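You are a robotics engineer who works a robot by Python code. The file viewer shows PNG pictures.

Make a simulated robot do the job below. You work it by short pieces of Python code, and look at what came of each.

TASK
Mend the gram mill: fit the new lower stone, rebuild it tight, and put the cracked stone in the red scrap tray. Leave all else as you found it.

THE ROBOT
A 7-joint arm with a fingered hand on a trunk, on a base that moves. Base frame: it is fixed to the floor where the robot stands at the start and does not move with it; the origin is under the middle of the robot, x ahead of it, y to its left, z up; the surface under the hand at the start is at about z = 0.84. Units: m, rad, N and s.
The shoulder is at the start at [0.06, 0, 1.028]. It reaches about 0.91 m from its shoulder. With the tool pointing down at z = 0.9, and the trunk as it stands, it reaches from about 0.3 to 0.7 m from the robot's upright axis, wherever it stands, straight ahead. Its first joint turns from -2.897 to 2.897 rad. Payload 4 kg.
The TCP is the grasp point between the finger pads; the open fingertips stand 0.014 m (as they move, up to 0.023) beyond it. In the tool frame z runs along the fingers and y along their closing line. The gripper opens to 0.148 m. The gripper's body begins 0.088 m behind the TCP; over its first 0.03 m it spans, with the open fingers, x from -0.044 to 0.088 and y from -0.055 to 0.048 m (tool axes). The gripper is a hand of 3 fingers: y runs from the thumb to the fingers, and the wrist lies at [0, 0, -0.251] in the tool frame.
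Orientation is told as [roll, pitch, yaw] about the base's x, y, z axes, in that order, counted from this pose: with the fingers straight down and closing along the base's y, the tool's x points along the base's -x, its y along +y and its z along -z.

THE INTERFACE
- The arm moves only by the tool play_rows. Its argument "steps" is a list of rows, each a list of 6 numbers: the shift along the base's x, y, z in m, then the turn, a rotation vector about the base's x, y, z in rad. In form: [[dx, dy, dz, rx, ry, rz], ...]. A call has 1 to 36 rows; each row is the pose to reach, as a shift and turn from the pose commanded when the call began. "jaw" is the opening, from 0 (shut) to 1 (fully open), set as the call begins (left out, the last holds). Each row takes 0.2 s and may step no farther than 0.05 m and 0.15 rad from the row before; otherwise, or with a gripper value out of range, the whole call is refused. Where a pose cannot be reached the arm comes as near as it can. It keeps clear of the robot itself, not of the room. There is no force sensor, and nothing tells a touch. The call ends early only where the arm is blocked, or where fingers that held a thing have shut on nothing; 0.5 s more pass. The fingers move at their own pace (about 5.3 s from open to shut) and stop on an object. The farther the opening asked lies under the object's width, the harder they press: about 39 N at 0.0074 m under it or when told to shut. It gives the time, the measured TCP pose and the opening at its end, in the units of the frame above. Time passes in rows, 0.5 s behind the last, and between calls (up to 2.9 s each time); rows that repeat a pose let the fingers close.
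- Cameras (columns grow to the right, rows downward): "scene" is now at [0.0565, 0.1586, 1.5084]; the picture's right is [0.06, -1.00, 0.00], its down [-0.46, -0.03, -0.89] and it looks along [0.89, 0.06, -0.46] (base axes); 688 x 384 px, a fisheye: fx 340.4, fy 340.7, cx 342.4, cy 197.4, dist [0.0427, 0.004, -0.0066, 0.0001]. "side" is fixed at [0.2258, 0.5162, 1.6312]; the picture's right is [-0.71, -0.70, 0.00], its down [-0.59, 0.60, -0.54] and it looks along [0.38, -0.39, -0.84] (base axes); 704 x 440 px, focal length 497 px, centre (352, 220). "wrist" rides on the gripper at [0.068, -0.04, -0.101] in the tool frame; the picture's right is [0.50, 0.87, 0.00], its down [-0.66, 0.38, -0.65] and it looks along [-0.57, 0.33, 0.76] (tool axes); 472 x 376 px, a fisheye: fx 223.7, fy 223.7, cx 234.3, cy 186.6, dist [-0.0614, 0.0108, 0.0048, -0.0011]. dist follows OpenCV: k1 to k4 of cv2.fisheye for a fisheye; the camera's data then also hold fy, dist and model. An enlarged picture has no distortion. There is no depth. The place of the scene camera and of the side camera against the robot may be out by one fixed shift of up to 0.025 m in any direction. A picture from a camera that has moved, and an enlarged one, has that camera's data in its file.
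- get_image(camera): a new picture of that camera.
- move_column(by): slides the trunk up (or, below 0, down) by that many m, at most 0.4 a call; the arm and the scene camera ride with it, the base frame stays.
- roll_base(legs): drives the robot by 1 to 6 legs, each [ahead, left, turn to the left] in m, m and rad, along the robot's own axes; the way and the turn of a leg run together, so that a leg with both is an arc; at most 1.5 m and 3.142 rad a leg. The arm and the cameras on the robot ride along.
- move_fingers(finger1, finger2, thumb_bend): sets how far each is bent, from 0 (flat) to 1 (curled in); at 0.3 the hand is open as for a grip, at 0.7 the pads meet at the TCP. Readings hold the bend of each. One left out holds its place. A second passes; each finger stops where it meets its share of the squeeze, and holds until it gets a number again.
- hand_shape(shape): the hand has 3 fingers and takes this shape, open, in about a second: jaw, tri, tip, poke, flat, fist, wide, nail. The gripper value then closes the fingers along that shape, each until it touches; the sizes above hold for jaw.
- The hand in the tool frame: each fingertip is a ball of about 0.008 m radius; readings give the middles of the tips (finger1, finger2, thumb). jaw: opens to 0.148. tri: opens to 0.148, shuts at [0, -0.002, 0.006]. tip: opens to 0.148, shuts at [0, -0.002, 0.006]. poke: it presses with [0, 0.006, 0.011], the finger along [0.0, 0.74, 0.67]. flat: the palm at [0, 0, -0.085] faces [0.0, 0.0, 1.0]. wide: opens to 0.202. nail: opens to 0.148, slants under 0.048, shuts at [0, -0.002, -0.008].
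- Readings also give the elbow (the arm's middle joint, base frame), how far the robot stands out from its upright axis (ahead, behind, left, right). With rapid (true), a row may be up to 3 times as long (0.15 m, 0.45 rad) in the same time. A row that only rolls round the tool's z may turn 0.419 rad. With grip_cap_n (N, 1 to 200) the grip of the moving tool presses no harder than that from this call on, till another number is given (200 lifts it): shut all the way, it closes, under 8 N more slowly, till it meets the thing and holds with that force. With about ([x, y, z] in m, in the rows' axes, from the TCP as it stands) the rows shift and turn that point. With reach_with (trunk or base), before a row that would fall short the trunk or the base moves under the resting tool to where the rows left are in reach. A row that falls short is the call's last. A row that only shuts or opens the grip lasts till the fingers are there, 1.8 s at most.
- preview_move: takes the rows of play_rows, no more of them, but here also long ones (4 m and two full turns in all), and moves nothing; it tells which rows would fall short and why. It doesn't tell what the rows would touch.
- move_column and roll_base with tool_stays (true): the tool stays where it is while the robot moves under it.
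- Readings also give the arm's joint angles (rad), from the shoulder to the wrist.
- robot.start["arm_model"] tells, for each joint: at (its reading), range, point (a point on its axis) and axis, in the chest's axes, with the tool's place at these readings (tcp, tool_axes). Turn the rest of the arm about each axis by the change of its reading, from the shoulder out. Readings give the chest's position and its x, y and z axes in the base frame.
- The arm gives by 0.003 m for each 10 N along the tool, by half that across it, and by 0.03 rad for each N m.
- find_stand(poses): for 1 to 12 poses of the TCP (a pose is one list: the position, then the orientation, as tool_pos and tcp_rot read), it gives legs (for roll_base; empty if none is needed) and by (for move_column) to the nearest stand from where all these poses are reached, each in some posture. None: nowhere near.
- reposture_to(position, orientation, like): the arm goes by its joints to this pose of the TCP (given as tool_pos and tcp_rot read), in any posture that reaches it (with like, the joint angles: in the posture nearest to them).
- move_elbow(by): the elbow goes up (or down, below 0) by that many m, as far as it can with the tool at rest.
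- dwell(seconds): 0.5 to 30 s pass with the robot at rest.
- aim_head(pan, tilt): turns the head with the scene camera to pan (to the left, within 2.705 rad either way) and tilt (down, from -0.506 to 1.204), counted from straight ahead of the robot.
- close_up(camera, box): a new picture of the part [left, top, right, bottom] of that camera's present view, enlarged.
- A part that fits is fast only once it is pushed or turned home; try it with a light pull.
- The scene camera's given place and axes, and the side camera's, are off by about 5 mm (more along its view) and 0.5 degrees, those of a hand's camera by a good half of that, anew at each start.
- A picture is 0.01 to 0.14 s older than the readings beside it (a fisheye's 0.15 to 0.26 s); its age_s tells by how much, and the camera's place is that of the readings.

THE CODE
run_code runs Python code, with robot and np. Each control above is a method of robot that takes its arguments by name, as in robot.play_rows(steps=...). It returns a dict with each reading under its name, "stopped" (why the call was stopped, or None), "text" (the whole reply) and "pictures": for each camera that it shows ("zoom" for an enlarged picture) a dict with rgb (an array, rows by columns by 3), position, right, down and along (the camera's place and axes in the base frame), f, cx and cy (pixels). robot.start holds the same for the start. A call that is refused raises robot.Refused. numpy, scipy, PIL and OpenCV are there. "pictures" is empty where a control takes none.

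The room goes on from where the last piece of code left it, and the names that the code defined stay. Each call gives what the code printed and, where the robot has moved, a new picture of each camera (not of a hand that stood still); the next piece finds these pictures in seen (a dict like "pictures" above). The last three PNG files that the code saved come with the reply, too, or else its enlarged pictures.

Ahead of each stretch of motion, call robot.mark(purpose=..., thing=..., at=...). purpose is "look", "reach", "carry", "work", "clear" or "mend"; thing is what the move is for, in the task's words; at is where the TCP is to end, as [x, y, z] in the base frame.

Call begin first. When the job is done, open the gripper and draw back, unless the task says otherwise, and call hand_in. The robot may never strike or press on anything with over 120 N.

Request:
begin()

```text
The code runs in /workdir/runs/start0.
time: 0.0
tool_pos: [0.4199, 0.1039, 1.0379]
tcp_rot: [0.001, 0.001, 0.001]
gripper_width: 0.1479
shape: jaw
bend: [0.3, 0.3, 0.3]
fingertips: [[0.0709, 0.0409, 0.0061], [-0.0713, 0.0409, 0.0062], [-0.0003, -0.083, 0.0062]]
joint angles: [-0.543, 0.066, -0.276, 1.847, 0.019, 1.232, -1.309]
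elbow: [0.114, 0.0214, 1.3599]
trunk travel left (down, up): [-0.463, 0.127]
robot x, y, heading: [-0.0022, -0.0011, -0.001]
stands out: [0.503, 0.285, 0.332, 0.261]
chest position: [0.0006, -0.0007, 1.0284]
chest axes: [[1.0, 0.0, 0.0], [0.0, 1.0, -0.0001], [0.0, 0.0001, 1.0]]
head pan, tilt: [0.065, 0.48]
at 0 s; pictures: scene, wrist, side
```

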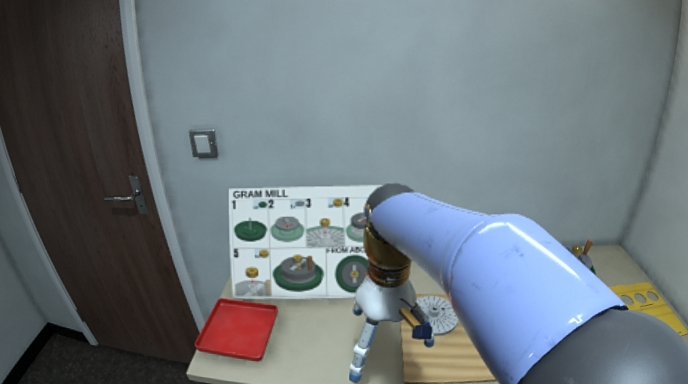

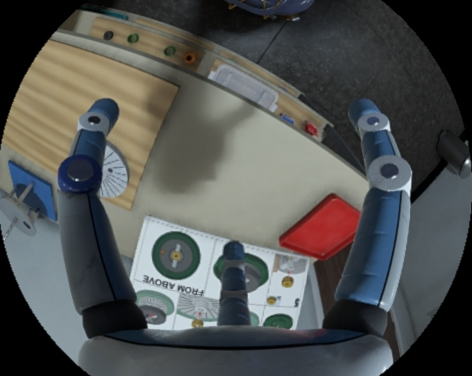

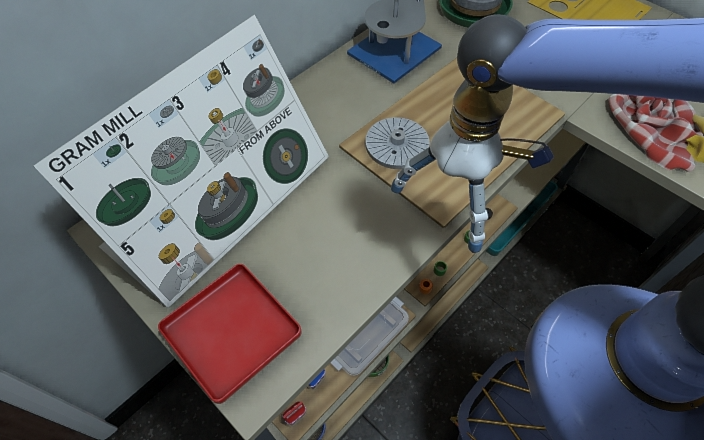

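```python
from PIL import Image
def save(p,name,scale=1):
    im=Image.fromarray(np.asarray(p['rgb']).astype('uint8'))
    if scale!=1: im=im.resize((int(im.width*scale),int(im.height*scale)),Image.LANCZOS)
    im.save(name)
def zoom(cam,box,name,scale=1):
    r=robot.close_up(camera=cam,box=box)
    p=r['pictures']['zoom']
    save(p,name,scale)
    return p
p=zoom('side',[30,10,340,310],'a.png')
print({k:v for k,v in p.items() if k!='rgb'},p['rgb'].shape)
p=zoom('scene',[220,180,380,305],'b.png')
p=zoom('side',[330,0,530,190],'c.png')
print(robot.start.keys())
print(robot.start['arm_model'])
```

```text
{'position': array([0.2258, 0.5162, 1.6312]), 'right': array([-0.7097, -0.7045,  0.    ]), 'down': array([-0.5915,  0.5958, -0.5433]), 'along': array([ 0.3828, -0.3855, -0.8395]), 'f': 729.5, 'cx': 516.3, 'cy': 308.0, 'age_s': 0.046} (440, 704, 3)
dict_keys(['stopped', 'text', 'time', 'tool_pos', 'tcp_rot', 'gripper_width', 'shape', 'bend', 'fingertips', 'joint angles', 'elbow', 'trunk travel left (down, up)', 'robot x, y, heading', 'stands out', 'chest position', 'chest axes', 'head pan, tilt', 'pictures', 'arm_model'])
{'at': [-0.54315, 0.06632, -0.27524, 1.84569, 0.01885, 1.23185, -1.30882], 'range': [[-2.86234, 2.86234], [-1.46608, 2.05949], [-2.56563, 2.56563], [0.03491, 2.56563], [-2.86234, 2.86234], [-2.00713, 2.00713], [-3.00197, 3.00197]], 'point': [[0.06, -0.0001, -0.1617], [0.06, -0.0001, 0.0002], [0.0657, 0.0034, 0.101], [0.1142, 0.021, 0.3337], [0.22, 0.0501, 0.3338], [0.4204, 0.1039, 0.2607], [0.4204, 0.1039, 0.1907]], 'axis': [[0.0, 0.0001, -1.0], [-0.5168, 0.8561, 0.0001], [0.0568, 0.0342, 0.9978], [-0.2652, 0.964, -0.018], [0.911, 0.2444, -0.3323], [-0.2592, 0.9658, -0.0002], [0.0003, -0.0001, -1.0]], 'slides': [False, False, False, False, False, False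, False], 'tcp': [0.4204, 0.1038, 0.01], 'tool_axes': [[-1.0, -0.0001, -0.0003], [-0.0001, 1.0, -0.0001], [0.0003, -0.0001, -1.0]]}
at 0 s; pictures: a.png, b.png, c.png
```

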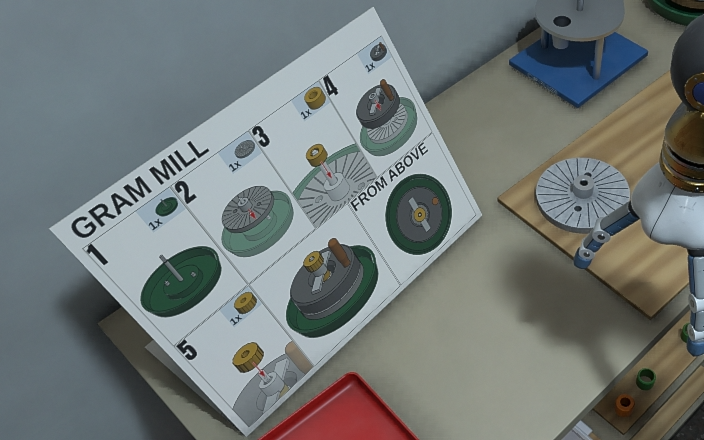

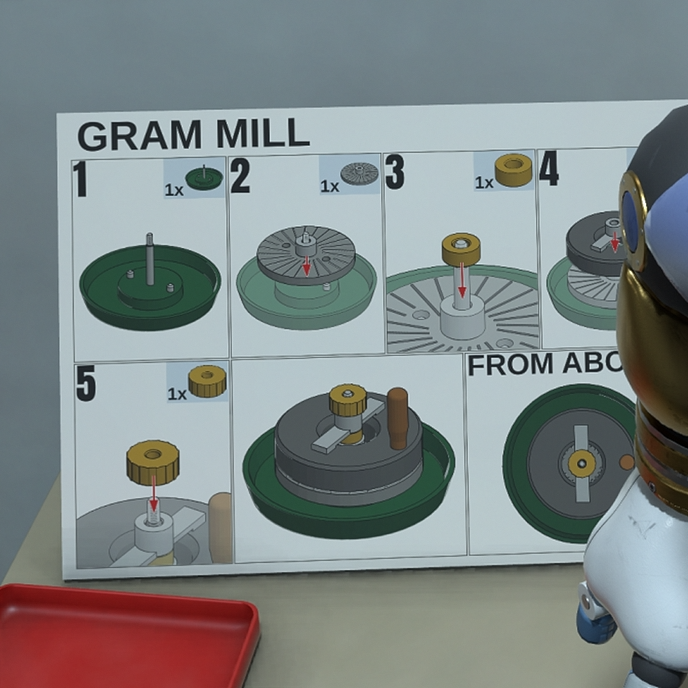

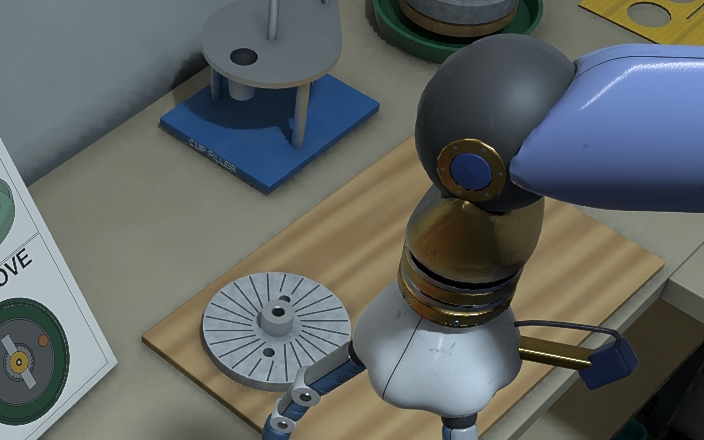

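```python
p=zoom('scene',[228,195,308,250],'a.png')
p=zoom('scene',[300,192,380,250],'b.png')
p=zoom('scene',[228,240,330,302],'c.png')
```

```text
at 0 s; pictures: a.png, b.png, c.png
```

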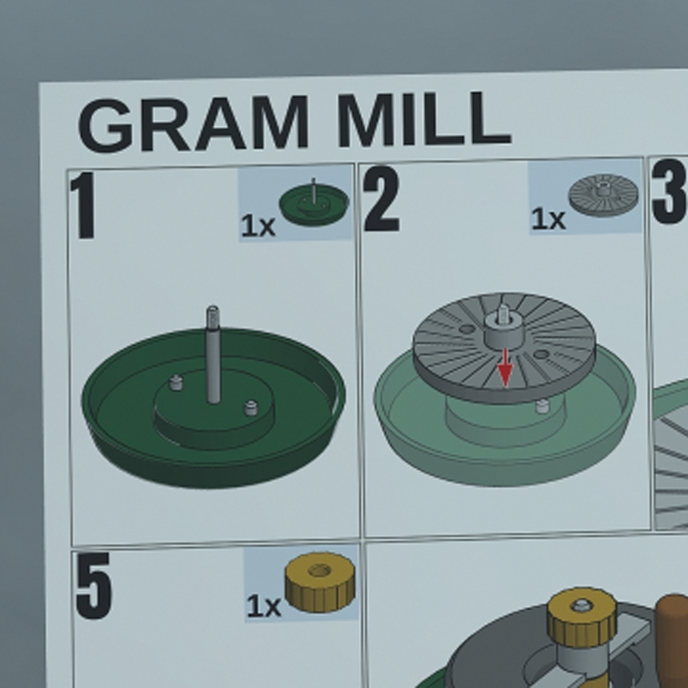

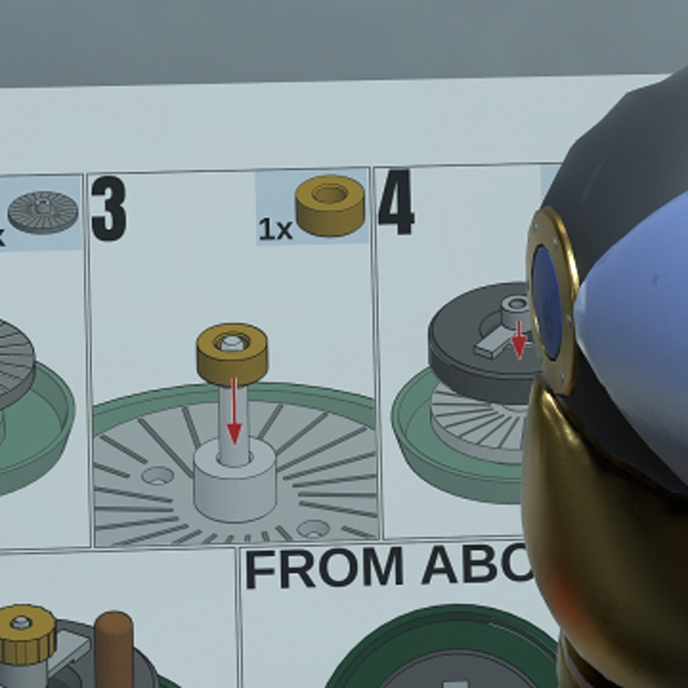

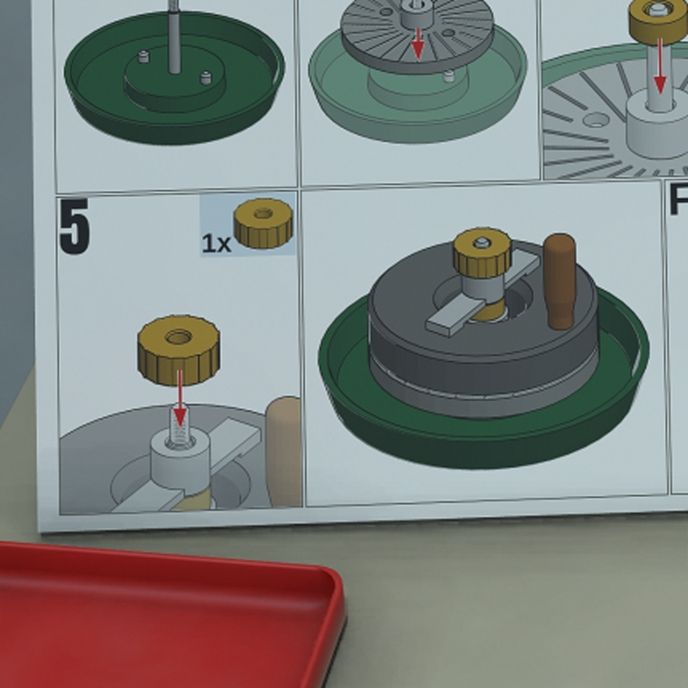

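```python
p=zoom('side',[85,120,215,235],'a.png')
p=zoom('side',[190,35,320,190],'b.png')
p=zoom('side',[350,105,450,175],'c.png')
```

```text
at 0 s; pictures: a.png, b.png, c.png
```

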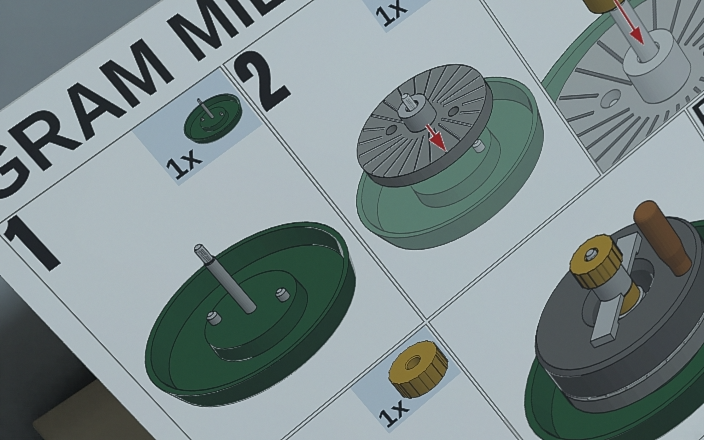

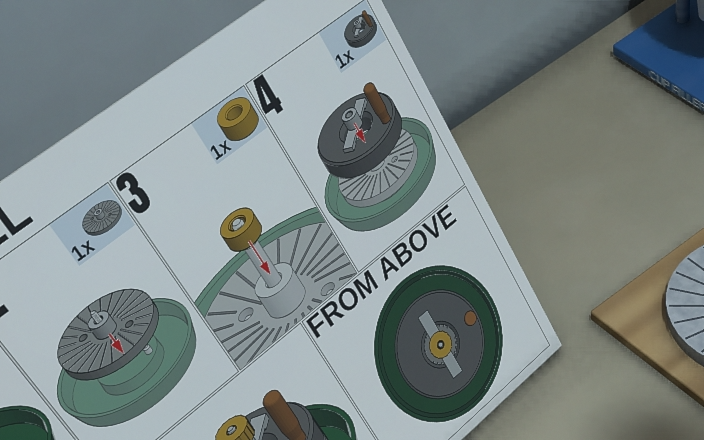

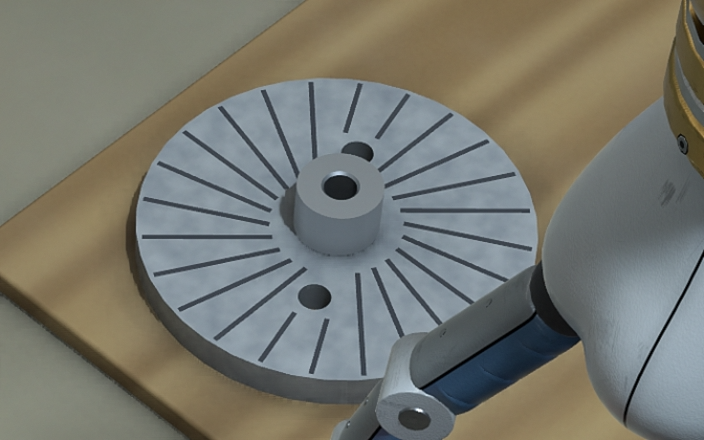

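```python
import cv2
from scipy.spatial.transform import Rotation as Rot
from scipy.optimize import least_squares
np.set_printoptions(precision=4,suppress=True,linewidth=160)
def camR(p): return np.array([p['right'],p['down'],p['along']],float).T
def ray(p,u,v):
    if p.get('dist') is not None:
        K=np.array([[p['f'],0,p['cx']],[0,p.get('fy',p['f']),p['cy']],[0,0,1]],float)
        xd=(u-p['cx'])/p['f']; yd=(v-p['cy'])/p.get('fy',p['f'])
        td=np.hypot(xd,yd); k=p['dist']; th=td
        for i in range(30):
            th=th-(th*(1+k[0]*th**2+k[1]*th**4+k[2]*th**6+k[3]*th**8)-td)/(1+3*k[0]*th**2+5*k[1]*th**4+7*k[2]*th**6+9*k[3]*th**8)
        d=np.array([np.sin(th)*xd/max(td,1e-9),np.sin(th)*yd/max(td,1e-9),np.cos(th)])
    else:
        d=np.array([(u-p['cx'])/p['f'],(v-p['cy'])/p['f'],1.])
    d=camR(p)@d
    return np.array(p['position'],float),d/np.linalg.norm(d)
def hit(p,u,v,z):
    o,d=ray(p,u,v); return o+d*(z-o[2])/d[2]
def proj(p,X):
    X=np.atleast_2d(np.array(X,float))
    c=(X-np.array(p['position']))@camR(p)
    if p.get('dist') is not None:
        r=np.hypot(c[:,0],c[:,1]); th=np.arctan2(r,c[:,2]); k=p['dist']
        td=th*(1+k[0]*th**2+k[1]*th**4+k[2]*th**6+k[3]*th**8)
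        return np.c_[p['cx']+p['f']*td*c[:,0]/np.maximum(r,1e-9),p['cy']+p.get('fy',p['f'])*td*c[:,1]/np.maximum(r,1e-9)]
    return np.c_[p['cx']+p['f']*c[:,0]/c[:,2],p['cy']+p['f']*c[:,1]/c[:,2]]
def tri(obs):
    A=np.zeros((3,3));b=np.zeros(3);rs=[]
    for p,u,v in obs:
        o,d=ray(p,u,v);M=np.eye(3)-np.outer(d,d);A+=M;b+=M@o;rs.append((o,M))
    X=np.linalg.solve(A,b)
    return X,[round(float(np.linalg.norm(M@(X-o))),4) for o,M in rs]
S0=robot.start['pictures']
for c in S0: print(c,{k:v for k,v in S0[c].items() if k!='rgb'})
sd=S0['side']
for n,(u,v,z) in dict(stone=(398,141,.86),tray=(231,332,.84),mill=(476,0,.86),b1=(340,146,.85),b2=(446,226,.85),b3=(565,114,.85),edge1=(250,437,.84),edge2=(400,290,.84),corner=(567,120,.84),e3=(704,197,.84),cup=(394,55,.85),t1=(242,264,.86),t2=(301,331,.86),t3=(218,403,.86),t4=(158,326,.86),card1=(168,306,.84),card2=(328,157,.84)).items():
    print(n,hit(sd,u,v,z))
print(tri([(p,339,185),(S0['scene'],437,310)]))
```

```text
scene {'position': array([0.0565, 0.1586, 1.5084]), 'right': array([ 0.0642, -0.9979,  0.0001]), 'down': array([-0.4607, -0.0297, -0.8871]), 'along': array([ 0.8852,  0.0569, -0.4616]), 'f': 340.4, 'cx': 342.4, 'cy': 197.4, 'fy': 340.7, 'dist': array([ 0.0427,  0.004 , -0.0066,  0.0001]), 'model': 'fisheye', 'age_s': 0.221}
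wrist {'position': array([0.3523, 0.065 , 1.1378]), 'right': array([-0.4995,  0.8663, -0.0017]), 'down': array([0.6545, 0.3787, 0.6545]), 'along': array([ 0.5676,  0.3258, -0.7561]), 'f': 223.7, 'cx': 234.3, 'cy': 186.6, 'fy': 223.7, 'dist': array([-0.0614,  0.0108,  0.0048, -0.0011]), 'model': 'fisheye', 'age_s': 0.202}
side {'position': array([0.2258, 0.5162, 1.6312]), 'right': array([-0.7097, -0.7045,  0.    ]), 'down': array([-0.5915,  0.5958, -0.5433]), 'along': array([ 0.3828, -0.3855, -0.8395]), 'f': 497.4, 'cx': 352.0, 'cy': 220.0, 'age_s': 0.046}
stone [ 0.6467 -0.0421  0.86  ]
tray [0.5731 0.4504 0.84  ]
mill [ 0.8275 -0.5452  0.86  ]
b1 [0.7282 0.0455 0.85  ]
b2 [0.4488 0.044  0.85  ]
b3 [ 0.447  -0.3626  0.85  ]
edge1 [0.4244 0.5301 0.84  ]
edge2 [0.4254 0.1969 0.84  ]
corner [ 0.437  -0.3612  0.84  ]
e3 [ 0.1363 -0.3695  0.84  ]
cup [ 0.8409 -0.2453  0.85  ]
t1 [0.6493 0.3624 0.86  ]
t2 [0.4855 0.3715 0.86  ]
t3 [0.4902 0.5336 0.86  ]
t4 [0.6565 0.5293 0.86  ]
card1 [0.6861 0.4977 0.84  ]
card2 [0.7309 0.0779 0.84  ]
(array([ 0.6442, -0.0352,  0.893 ]), [0.0041, 0.0041])
at 0 s; pictures: none, as the robot has not moved
```

```python
p=zoom('side',[425,0,545,60],'a.png')
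p=zoom('scene',[540,220,688,384],'b.png')
p=zoom('wrist',[0,100,140,280],'c.png')
```

```text
at 0 s; pictures: a.png, b.png, c.png
```

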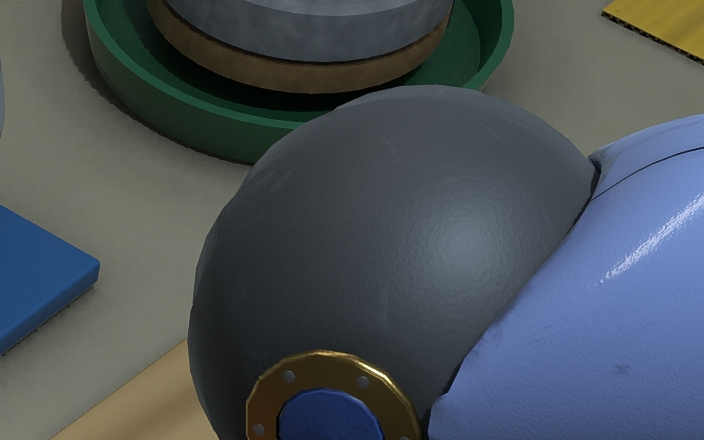

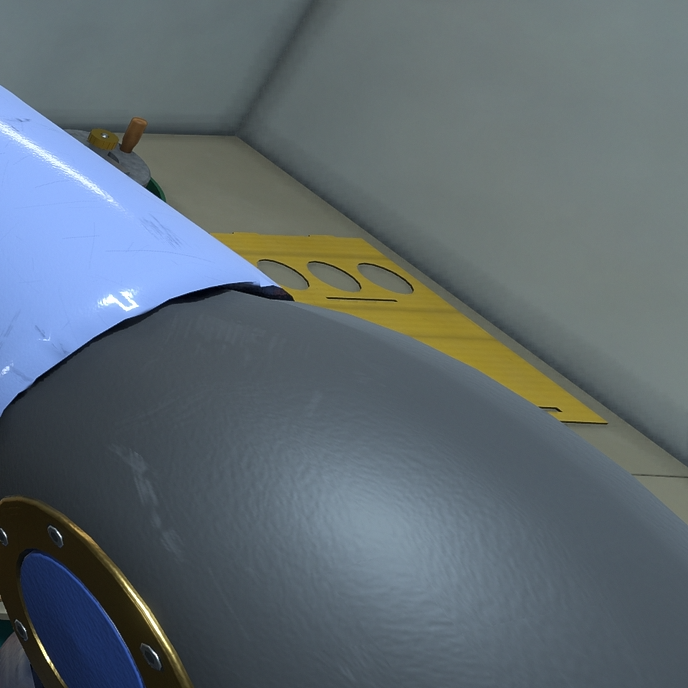

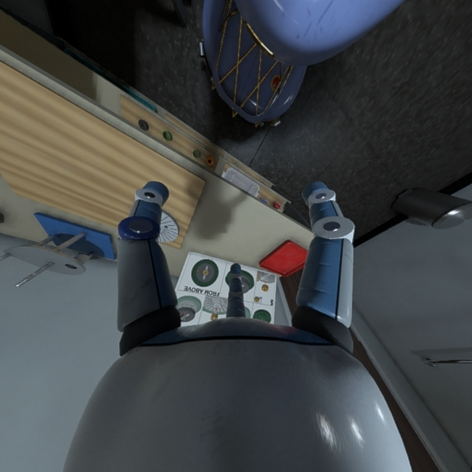

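```python
pa=zoom('side',[425,0,545,60],'a.png')
pb=zoom('scene',[555,225,615,285],'b.png')
def fitc(P):
    P=np.array(P)[:,:2];A=np.c_[2*P,np.ones(len(P))];s=np.linalg.lstsq(A,(P**2).sum(1),rcond=None)[0]
    r=np.sqrt(s[2]+s[0]**2+s[1]**2);return s[:2],r,np.abs(np.linalg.norm(P-s[:2],axis=1)-r).max()
print(fitc([hit(pa,u,v,.87) for u,v in [(85,0),(100,40),(150,85),(220,115),(290,127),(490,75),(513,25)]]))
for z in (0.9,0.96,1.05):
    r=robot.find_stand(poses=[[0.82,-0.53,z,0,0,0]])
    print(r['text'])
r=robot.find_stand(poses=[[0.82,-0.53,z,0,0,0] for z in (0.9,.96,1.05)]);print(r['text'])
pc=zoom('side',[440,80,704,440],'c.png')
```

```text
(array([ 0.8219, -0.5321]), np.float64(0.09304779714367128), np.float64(0.0010715034326882061))
legs: None
by: None
legs: None
by: None
legs: None
by: None
legs: None
by: None
at 0 s; pictures: scene, wrist, side, a.png, b.png, c.png
```

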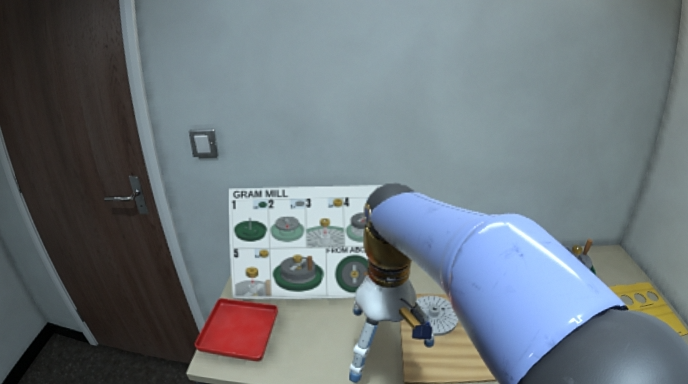

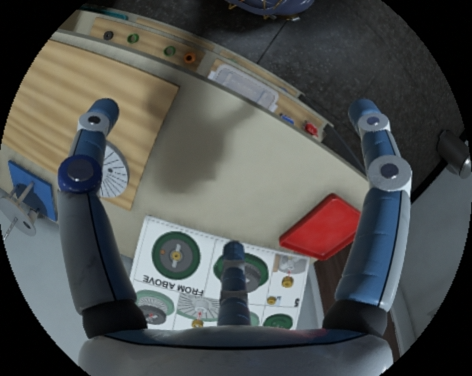

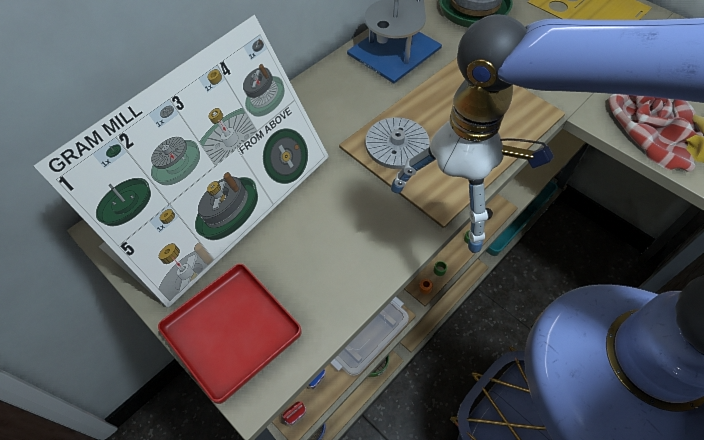

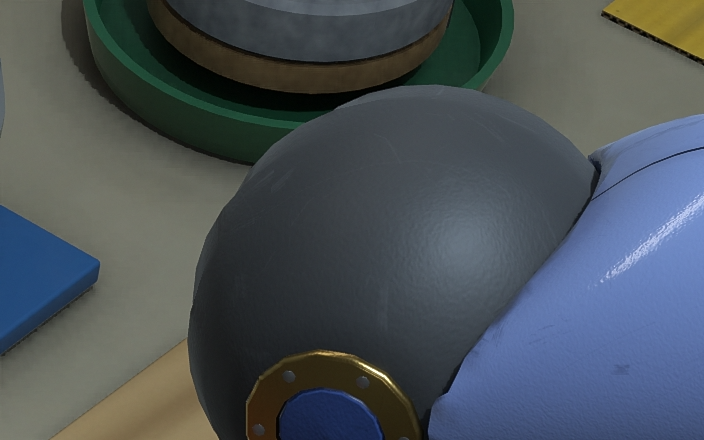

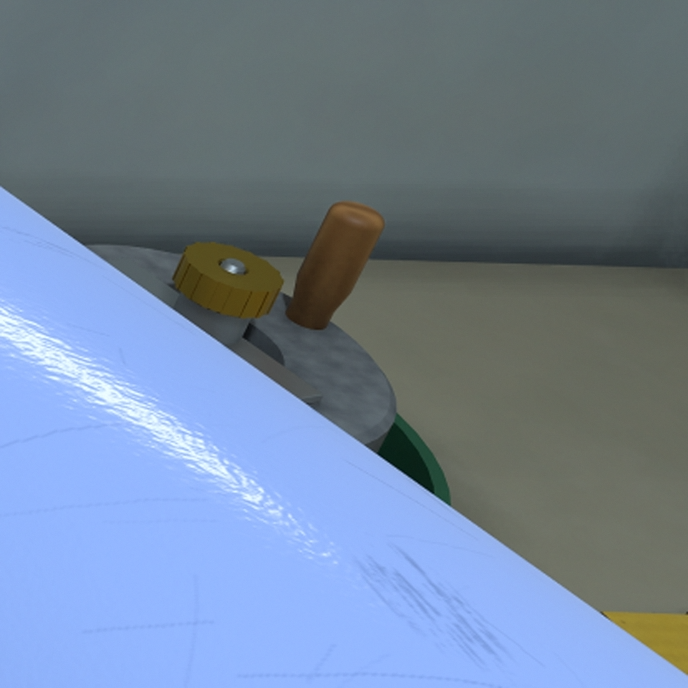

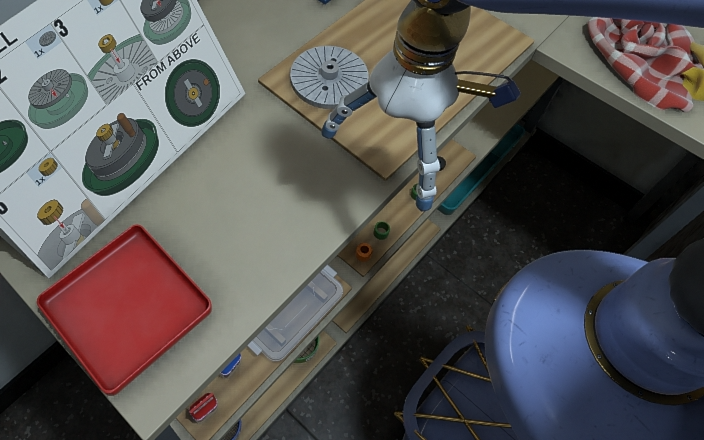

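```python
R0=np.diag([-1.,1,-1])
def Rtool(rpy): return Rot.from_euler('xyz',rpy).as_matrix()@R0
def rpy_of(R): return Rot.from_matrix(R@R0.T).as_euler('xyz')
def Rlean(az,lean,yaw):
    # tool z leans outward toward azimuth az by lean; yaw = spin (before leaning)
    ax=np.array([np.sin(az),-np.cos(az),0])
    return Rot.from_rotvec(ax*lean).as_matrix()@Rot.from_euler('z',yaw).as_matrix()@R0
az=np.arctan2(-.45,.7)
for lean in (10,20,30,40,50,60):
    R=Rlean(az,np.radians(lean),az)
    r=robot.find_stand(poses=[[0.822,-0.532,0.92,*map(float,rpy_of(R))]])
    print(lean,R[:,2],r.get('legs'),r.get('by'))
for P in [(0.78,-0.5),(0.75,-0.47),(0.72,-0.45),(0.7,-0.4),(0.82,-0.2),(0.86,0),(0.9,0),(0.6,-0.6),(0.6,-0.55),(0.3,-0.8),(0.2,-0.85)]:
    r=robot.find_stand(poses=[[*P,0.92,0,0,0]]); print(P,r.get('legs'),r.get('by'))
print(hit(pb,233,266,0.95),hit(pb,233,266,0.93))
```

```text
10 [ 0.1461 -0.0939 -0.9848] None None
20 [ 0.2877 -0.1849 -0.9397] None None
30 [ 0.4206 -0.2704 -0.866 ] [[0.15, -0.075, 0.0], [0.0, 0.0, -0.524]] 0.1
40 [ 0.5407 -0.3476 -0.766 ] [[0.15, -0.075, 0.0]] 0.1
50 [ 0.6444 -0.4142 -0.6428] [[0.15, -0.075, 0.0]] 0.0
60 [ 0.7285 -0.4683 -0.5   ] [[0.15, -0.075, 0.0]] 0.0
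(0.78, -0.5) None None
(0.75, -0.47) None None
(0.72, -0.45) [[0.15, -0.075, 0.0], [0.0, 0.0, -0.262]] 0.1
(0.7, -0.4) [[0.15, -0.075, 0.0]] 0.1
(0.82, -0.2) [[0.15, -0.075, 0.0]] 0.1
(0.86, 0) None None
(0.9, 0) None None
(0.6, -0.6) None None
(0.6, -0.55) [[0.15, -0.075, 0.0]] 0.1
(0.3, -0.8) None None
(0.2, -0.85) None None
[ 0.8338 -0.5291  0.95  ] [ 0.8616 -0.5537  0.93  ]
at 0 s; pictures: scene, wrist, side
```

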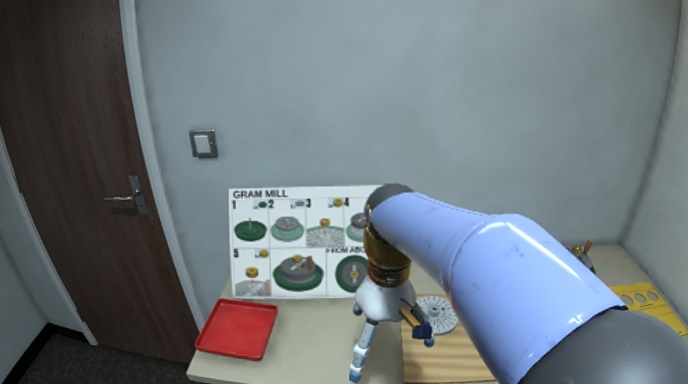

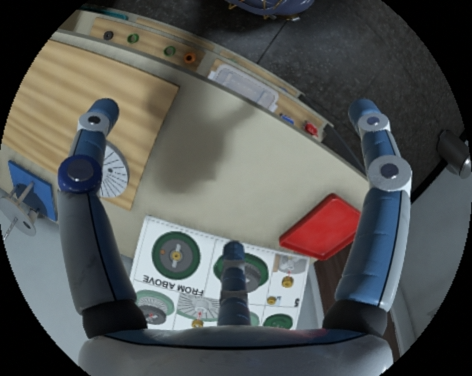

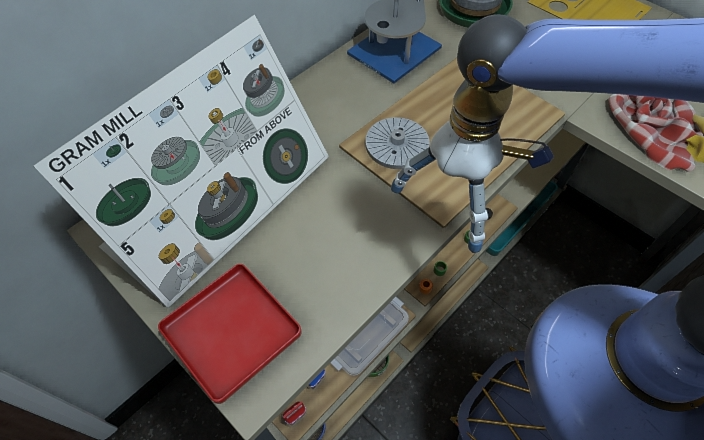

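```python
robot.mark(purpose="reach",thing="gram mill",at=[0.57,0.03,1.138])
r=robot.move_column(by=0.1);print(r['stopped'])
r=robot.roll_base(legs=[[0.145,-0.07,0]]);print(r['stopped'])
robot.mark(purpose="look",thing="gram mill",at=[0.57,0.03,1.138])
r=robot.aim_head(pan=-0.7,tilt=0.75);print(r['text'])
last=r
```

```text
None
None
time: 5.2
tool_pos: [0.5681, 0.0329, 1.1383]
tcp_rot: [0.001, 0.001, 0.002]
gripper_width: 0.1479
shape: jaw
bend: [0.3, 0.3, 0.3]
fingertips: [[0.0709, 0.0409, 0.0061], [-0.0713, 0.0409, 0.0062], [-0.0003, -0.083, 0.0062]]
joint angles: [-0.525, 0.066, -0.257, 1.845, 0.017, 1.232, -1.307]
elbow: [0.263, -0.0516, 1.4597]
trunk travel left (down, up): [-0.563, 0.027]
robot x, y, heading: [0.148, -0.0714, 0.001]
stands out: [0.503, 0.322, 0.33, 0.322]
chest position: [0.1485, -0.0716, 1.1274]
chest axes: [[1.0, 0.0014, 0.0], [-0.0014, 1.0, -0.0001], [0.0, 0.0001, 1.0]]
head pan, tilt: [-0.7, 0.752]
at 5 s; pictures: scene, wrist, side
```

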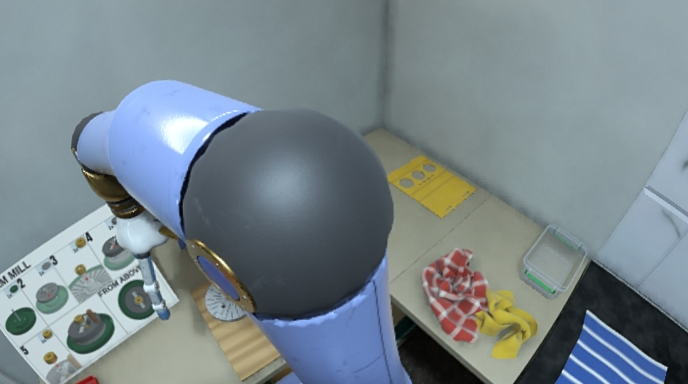

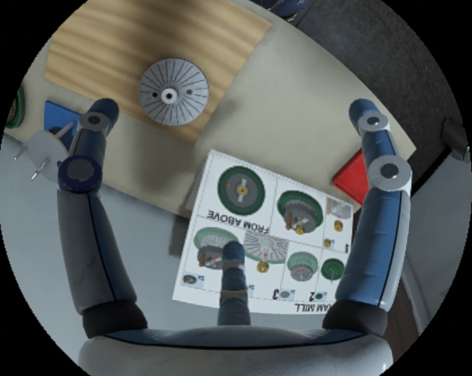

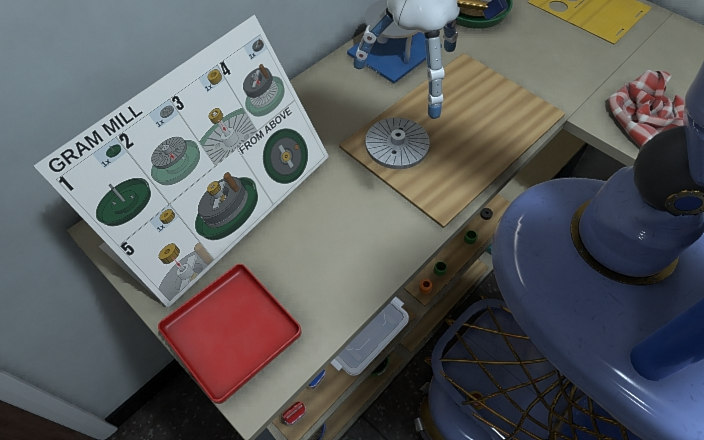

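```python
S1=dict(seen)
w1=zoom('wrist',[130,50,218,135],'a.png',2)
s1=zoom('side',[350,105,450,175],'b.png')
s1b=zoom('side',[430,0,704,170],'c.png')
print({k:v for k,v in w1.items() if k!='rgb'},w1['rgb'].shape)
print({k:v for k,v in S1['scene'].items() if k!='rgb'})
AM=robot.start['arm_model']
q0=np.array(AM['at']);PT=np.array(AM['point']);AX=np.array(AM['axis']);AX/=np.linalg.norm(AX,axis=1)[:,None];RG=np.array(AM['range'])
def fk(q,chest):
    p=np.array(AM['tcp']);R=np.array(AM['tool_axes']).T;e=PT[3].copy()
    for i in range(6,-1,-1):
        M=Rot.from_rotvec(AX[i]*(q[i]-q0[i])).as_matrix()
        p=PT[i]+M@(p-PT[i]);R=M@R
        if i<3:e=PT[i]+M@(e-PT[i])
    return p+chest,R,e+chest
def ik(P,R,qs,chest):
    def f(q):
        p,Rq,e=fk(q,chest)
        return np.r_[(p-P)*10,Rot.from_matrix(Rq@R.T).as_rotvec()*3,0.02*(q-qs)]
    s=least_squares(f,np.clip(qs,RG[:,0]+1e-3,RG[:,1]-1e-3),bounds=(RG[:,0],RG[:,1]))
    return s.x,np.linalg.norm(s.fun[:6])/10
print(fk(np.array(last['joint angles']),np.array(last['chest position'])))
for u,v in [(528,2),(614,43),(651,7),(565,114),(467,54),(340,146),(445,226)]: print(hit(sd,u,v,.845))
```

```text
{'position': array([ 0.4999, -0.0065,  1.2378]), 'right': array([-0.5017,  0.8649,  0.0002]), 'down': array([0.6553, 0.38  , 0.6528]), 'along': array([ 0.5646,  0.3277, -0.7576]), 'f': 821.8, 'cx': 520.7, 'cy': 665.8, 'age_s': 0.203} (472, 472, 3)
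{'position': array([0.1674, 0.0127, 1.5781]), 'right': array([-0.6431, -0.7658,  0.0001]), 'down': array([-0.5229,  0.439 , -0.7307]), 'along': array([ 0.5595, -0.4699, -0.6827]), 'f': 340.4, 'cx': 342.4, 'cy': 197.4, 'fy': 340.7, 'dist': array([ 0.0427,  0.004 , -0.0066,  0.0001]), 'model': 'fisheye', 'age_s': 0.222}
(array([0.5692, 0.0318, 1.1376]), array([[-1.    ,  0.001 ,  0.0009],
       [ 0.001 ,  1.    , -0.0004],
       [-0.0009, -0.0004, -1.    ]]), array([ 0.2628, -0.051 ,  1.4611]))
[ 0.7369 -0.655   0.845 ]
[ 0.4928 -0.6623  0.845 ]
[ 0.4972 -0.8624  0.845 ]
[ 0.4484 -0.3682  0.845 ]
[ 0.7229 -0.3764  0.845 ]
[0.7314 0.0425 0.845 ]
[0.4516 0.0422 0.845 ]
at 5 s; pictures: a.png, b.png, c.png
```

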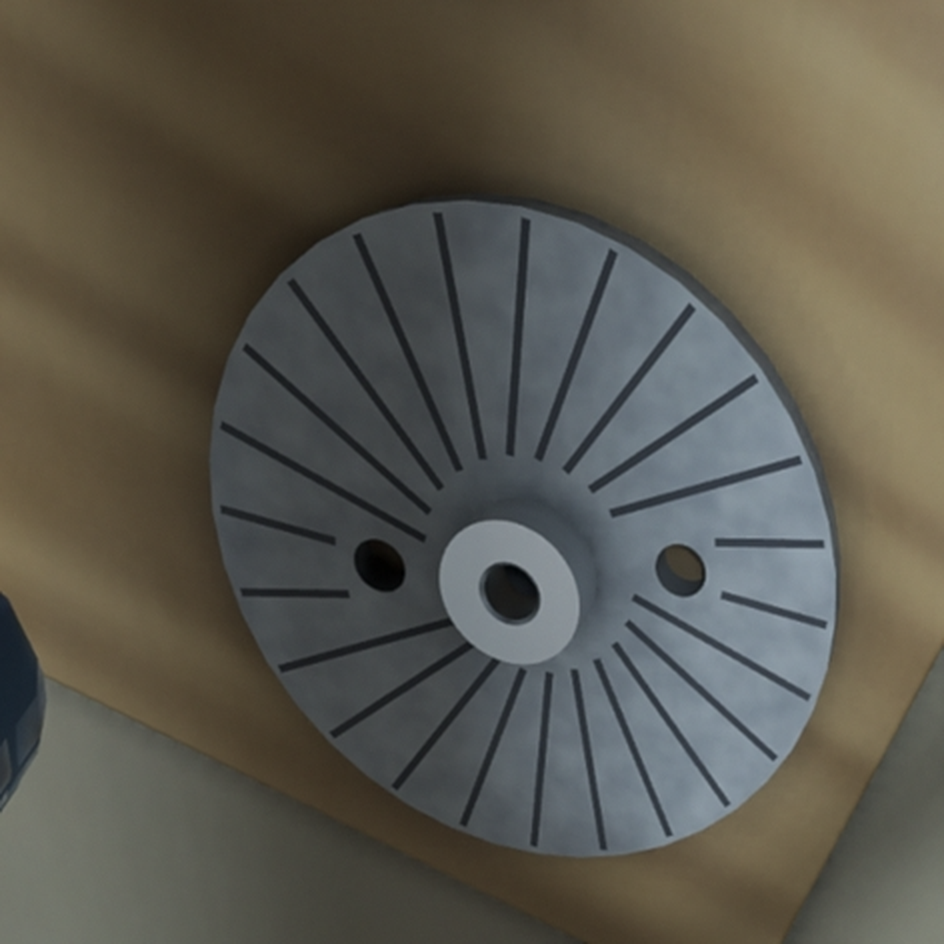

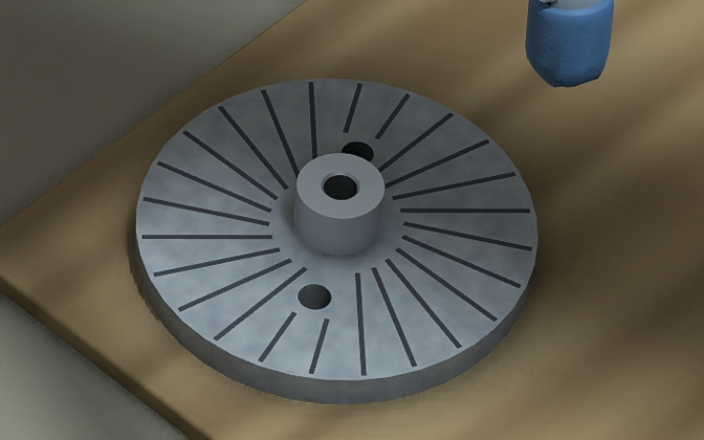

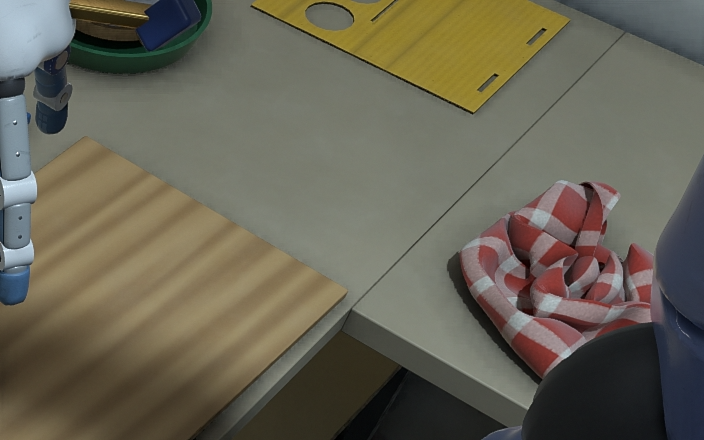

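```python
for n,a,b in [('hub',(510,592),(340,185.5)),('h1',(380,565),(357,153)),('h2',(681,570),(315,297))]:
    print(n,tri([(w1,a[0]/2,a[1]/2),(s1,*b)]))
for z in (0.86,0.87):
    print(z,fitc([hit(w1,u/2,v/2,z) for u,v in [(210,460),(290,260),(460,200),(700,290),(837,560),(780,775),(590,857),(330,750)]]),
      fitc([hit(s1,u,v,z) for u,v in [(136,230),(200,112),(330,78),(480,132),(538,230),(480,342),(350,380),(200,337)]]))
print(fitc([hit(w1,u/2,v/2,.885) for u,v in [(440,580),(495,520),(580,605),(525,664),(460,632),(560,552)]]))
print(robot.preview_move(steps=[[0.14,-0.47,-0.1,0,0,-0.6]])['text'])
```

```text
hub (array([ 0.6529, -0.0495,  0.8681]), [0.001, 0.001])
h1 (array([ 0.6695, -0.0787,  0.849 ]), [0.0009, 0.0009])
h2 (array([ 0.636 , -0.0202,  0.8511]), [0.0007, 0.0007])
0.86 (array([ 0.6482, -0.0481]), np.float64(0.06673423718562467), np.float64(0.0009874816174743478)) (array([ 0.6482, -0.0418]), np.float64(0.06580219672270579), np.float64(0.000756342364954754))
0.87 (array([ 0.6442, -0.047 ]), np.float64(0.0649678465772163), np.float64(0.0009613439357014503)) (array([ 0.6427, -0.0346]), np.float64(0.0649489524705934), np.float64(0.0007465350210087568))
(array([ 0.6452, -0.0476]), np.float64(0.014052693298561373), np.float64(0.00011879233917329139))
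every row is in reach
fingertips at the last pose, as now bent (base frame): [[0.673, -0.363, 1.032], [0.791, -0.443, 1.032], [0.663, -0.505, 1.032]]
at 5 s; pictures: scene, wrist, side
```

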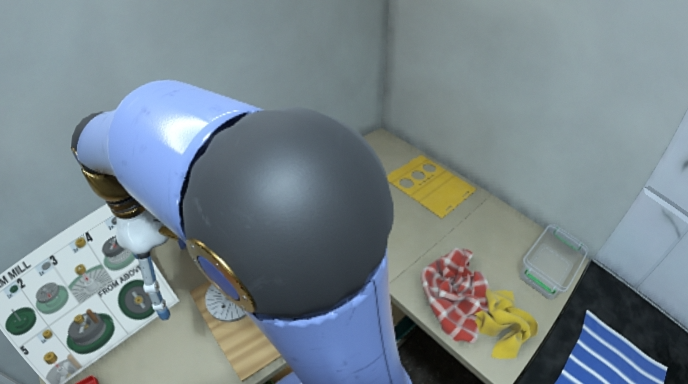

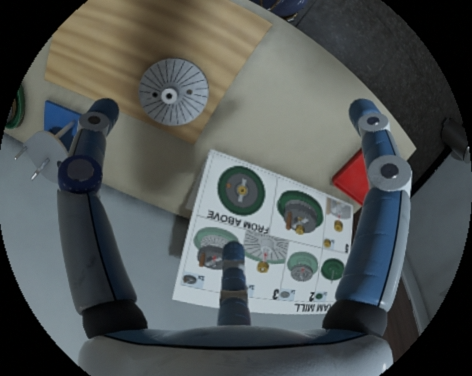

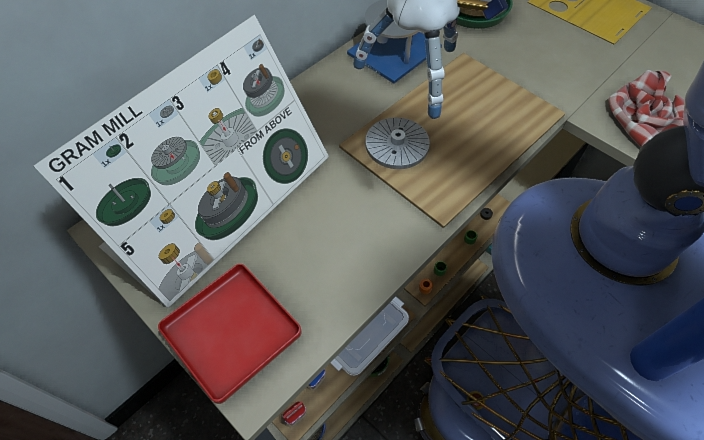

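```python
from scipy.spatial.transform import Slerp
cmdP=np.array(last['tool_pos']);cmdR=Rtool(last['tcp_rot'])
def brief(r):
    print('t',r['time'],'stop',r['stopped'],'P',r['tool_pos'],'rpy',r['tcp_rot'],'w',r['gripper_width'],'q',r['joint angles'])
    print('  tips',r['fingertips'],'cmd',cmdP,'err',np.array(r['tool_pos'])-cmdP,'rerr',Rot.from_matrix(Rtool(r['tcp_rot'])@cmdR.T).as_rotvec())
def play(poses,**kw):
    global cmdP,cmdR,last
    for i in range(0,len(poses),36):
        ch=poses[i:i+36];rows=[];prev=np.zeros(3)
        for P,R in ch:
            rv=Rot.from_matrix(R@cmdR.T).as_rotvec();a=np.linalg.norm(rv)
            if a>1e-6:
                c=[rv/a*(a+2*np.pi*k) for k in (-2,-1,0,1)]
                rv=min(c,key=lambda v:np.linalg.norm(v-prev))
            prev=rv
            rows.append([float(x) for x in np.r_[P-cmdP,rv]])
        r=robot.play_rows(steps=rows,**kw);kw={}
        last=r
        if r['stopped']:
            print('STOPPED',r['text']);cmdP=np.array(r['tool_pos']);cmdR=Rtool(r['tcp_rot']);return r
        cmdP,cmdR=np.array(ch[-1][0]),np.array(ch[-1][1])
    brief(r);return r
def seg(P0,Ra,P1,Rb,v=0.04,w=0.13,n=None,rv=None):
    P0=np.array(P0,float);P1=np.array(P1,float)
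    if rv is None: rv=Rot.from_matrix(Rb@Ra.T).as_rotvec()
    rv=np.array(rv,float)
    if n is None:n=max(1,int(np.ceil(max(np.linalg.norm(P1-P0)/v,np.linalg.norm(rv)/w)-1e-9)))
    return [(P0+(P1-P0)*t,Rot.from_rotvec(rv*t).as_matrix()@Ra) for t in np.arange(1,n+1)/n]
def path(*wps):
    out=[];P,R=cmdP,cmdR
    for wp in wps:
        P1=wp[0];R1=wp[1] if len(wp)>1 and wp[1] is not None else R
        k=wp[2] if len(wp)>2 else {}
        out+=seg(P,R,P1,R1,**k);P,R=out[-1]
    return out
def Ryaw(d): return Rot.from_euler('z',np.radians(d)).as_matrix()@R0
def sim(poses):
    q=np.array(last['joint angles']);ch=np.array(last['chest position']);worst=0
    for P,R in poses:
        q,e=ik(P,R,q,ch);worst=max(worst,e)
    print('sim q',q,'worst',round(worst,4))
Rrim=Rlean(np.radians(-17),np.radians(18),np.radians(-107))
ps=path(([0.68,-0.49,1.02],Rrim))
sim(ps)
robot.mark(purpose="reach",thing="gram mill (rim of its pan)",at=[0.73,-0.505,0.86])
r=play(ps,jaw=0.6)
```

```text
sim q [ 0.4167  0.8099 -0.6467  1.2628  0.7417  1.0097 -0.8923] worst 0.0
t 9.2 stop None P [0.6781, -0.4917, 1.0194] rpy [0.31, 0.0, -1.867] w 0.0889 q [0.412, 0.819, -0.665, 1.258, 0.754, 1.019, -0.901]
  tips [[0.0457, 0.0256, 0.0063], [-0.0456, 0.0263, 0.0058], [0.0004, -0.0526, 0.0062]] cmd [ 0.68 -0.49  1.02] err [-0.0019 -0.0017 -0.0006] rerr [0.0012 0.004  0.0005]
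at 9 s; pictures: scene, wrist, side
```

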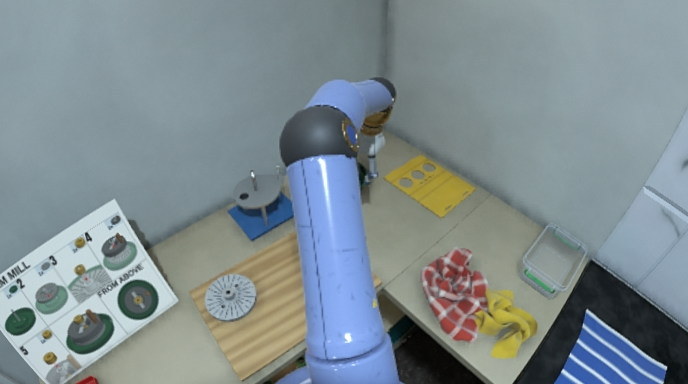

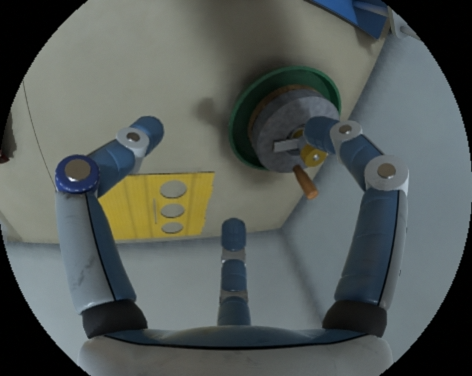

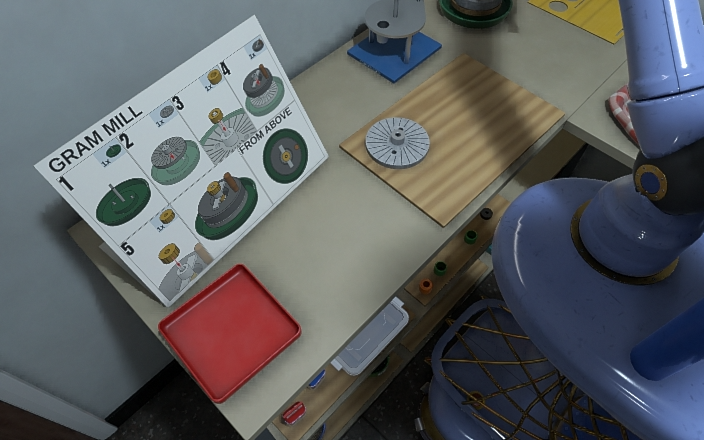

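```python
S2=dict(seen);r2=last
w2=zoom('wrist',[215,55,355,205],'a.png',2)
s2=zoom('side',[425,0,535,60],'b.png')
c2=zoom('scene',[198,268,262,328],'c.png')
```

```text
at 9 s; pictures: a.png, b.png, c.png
```

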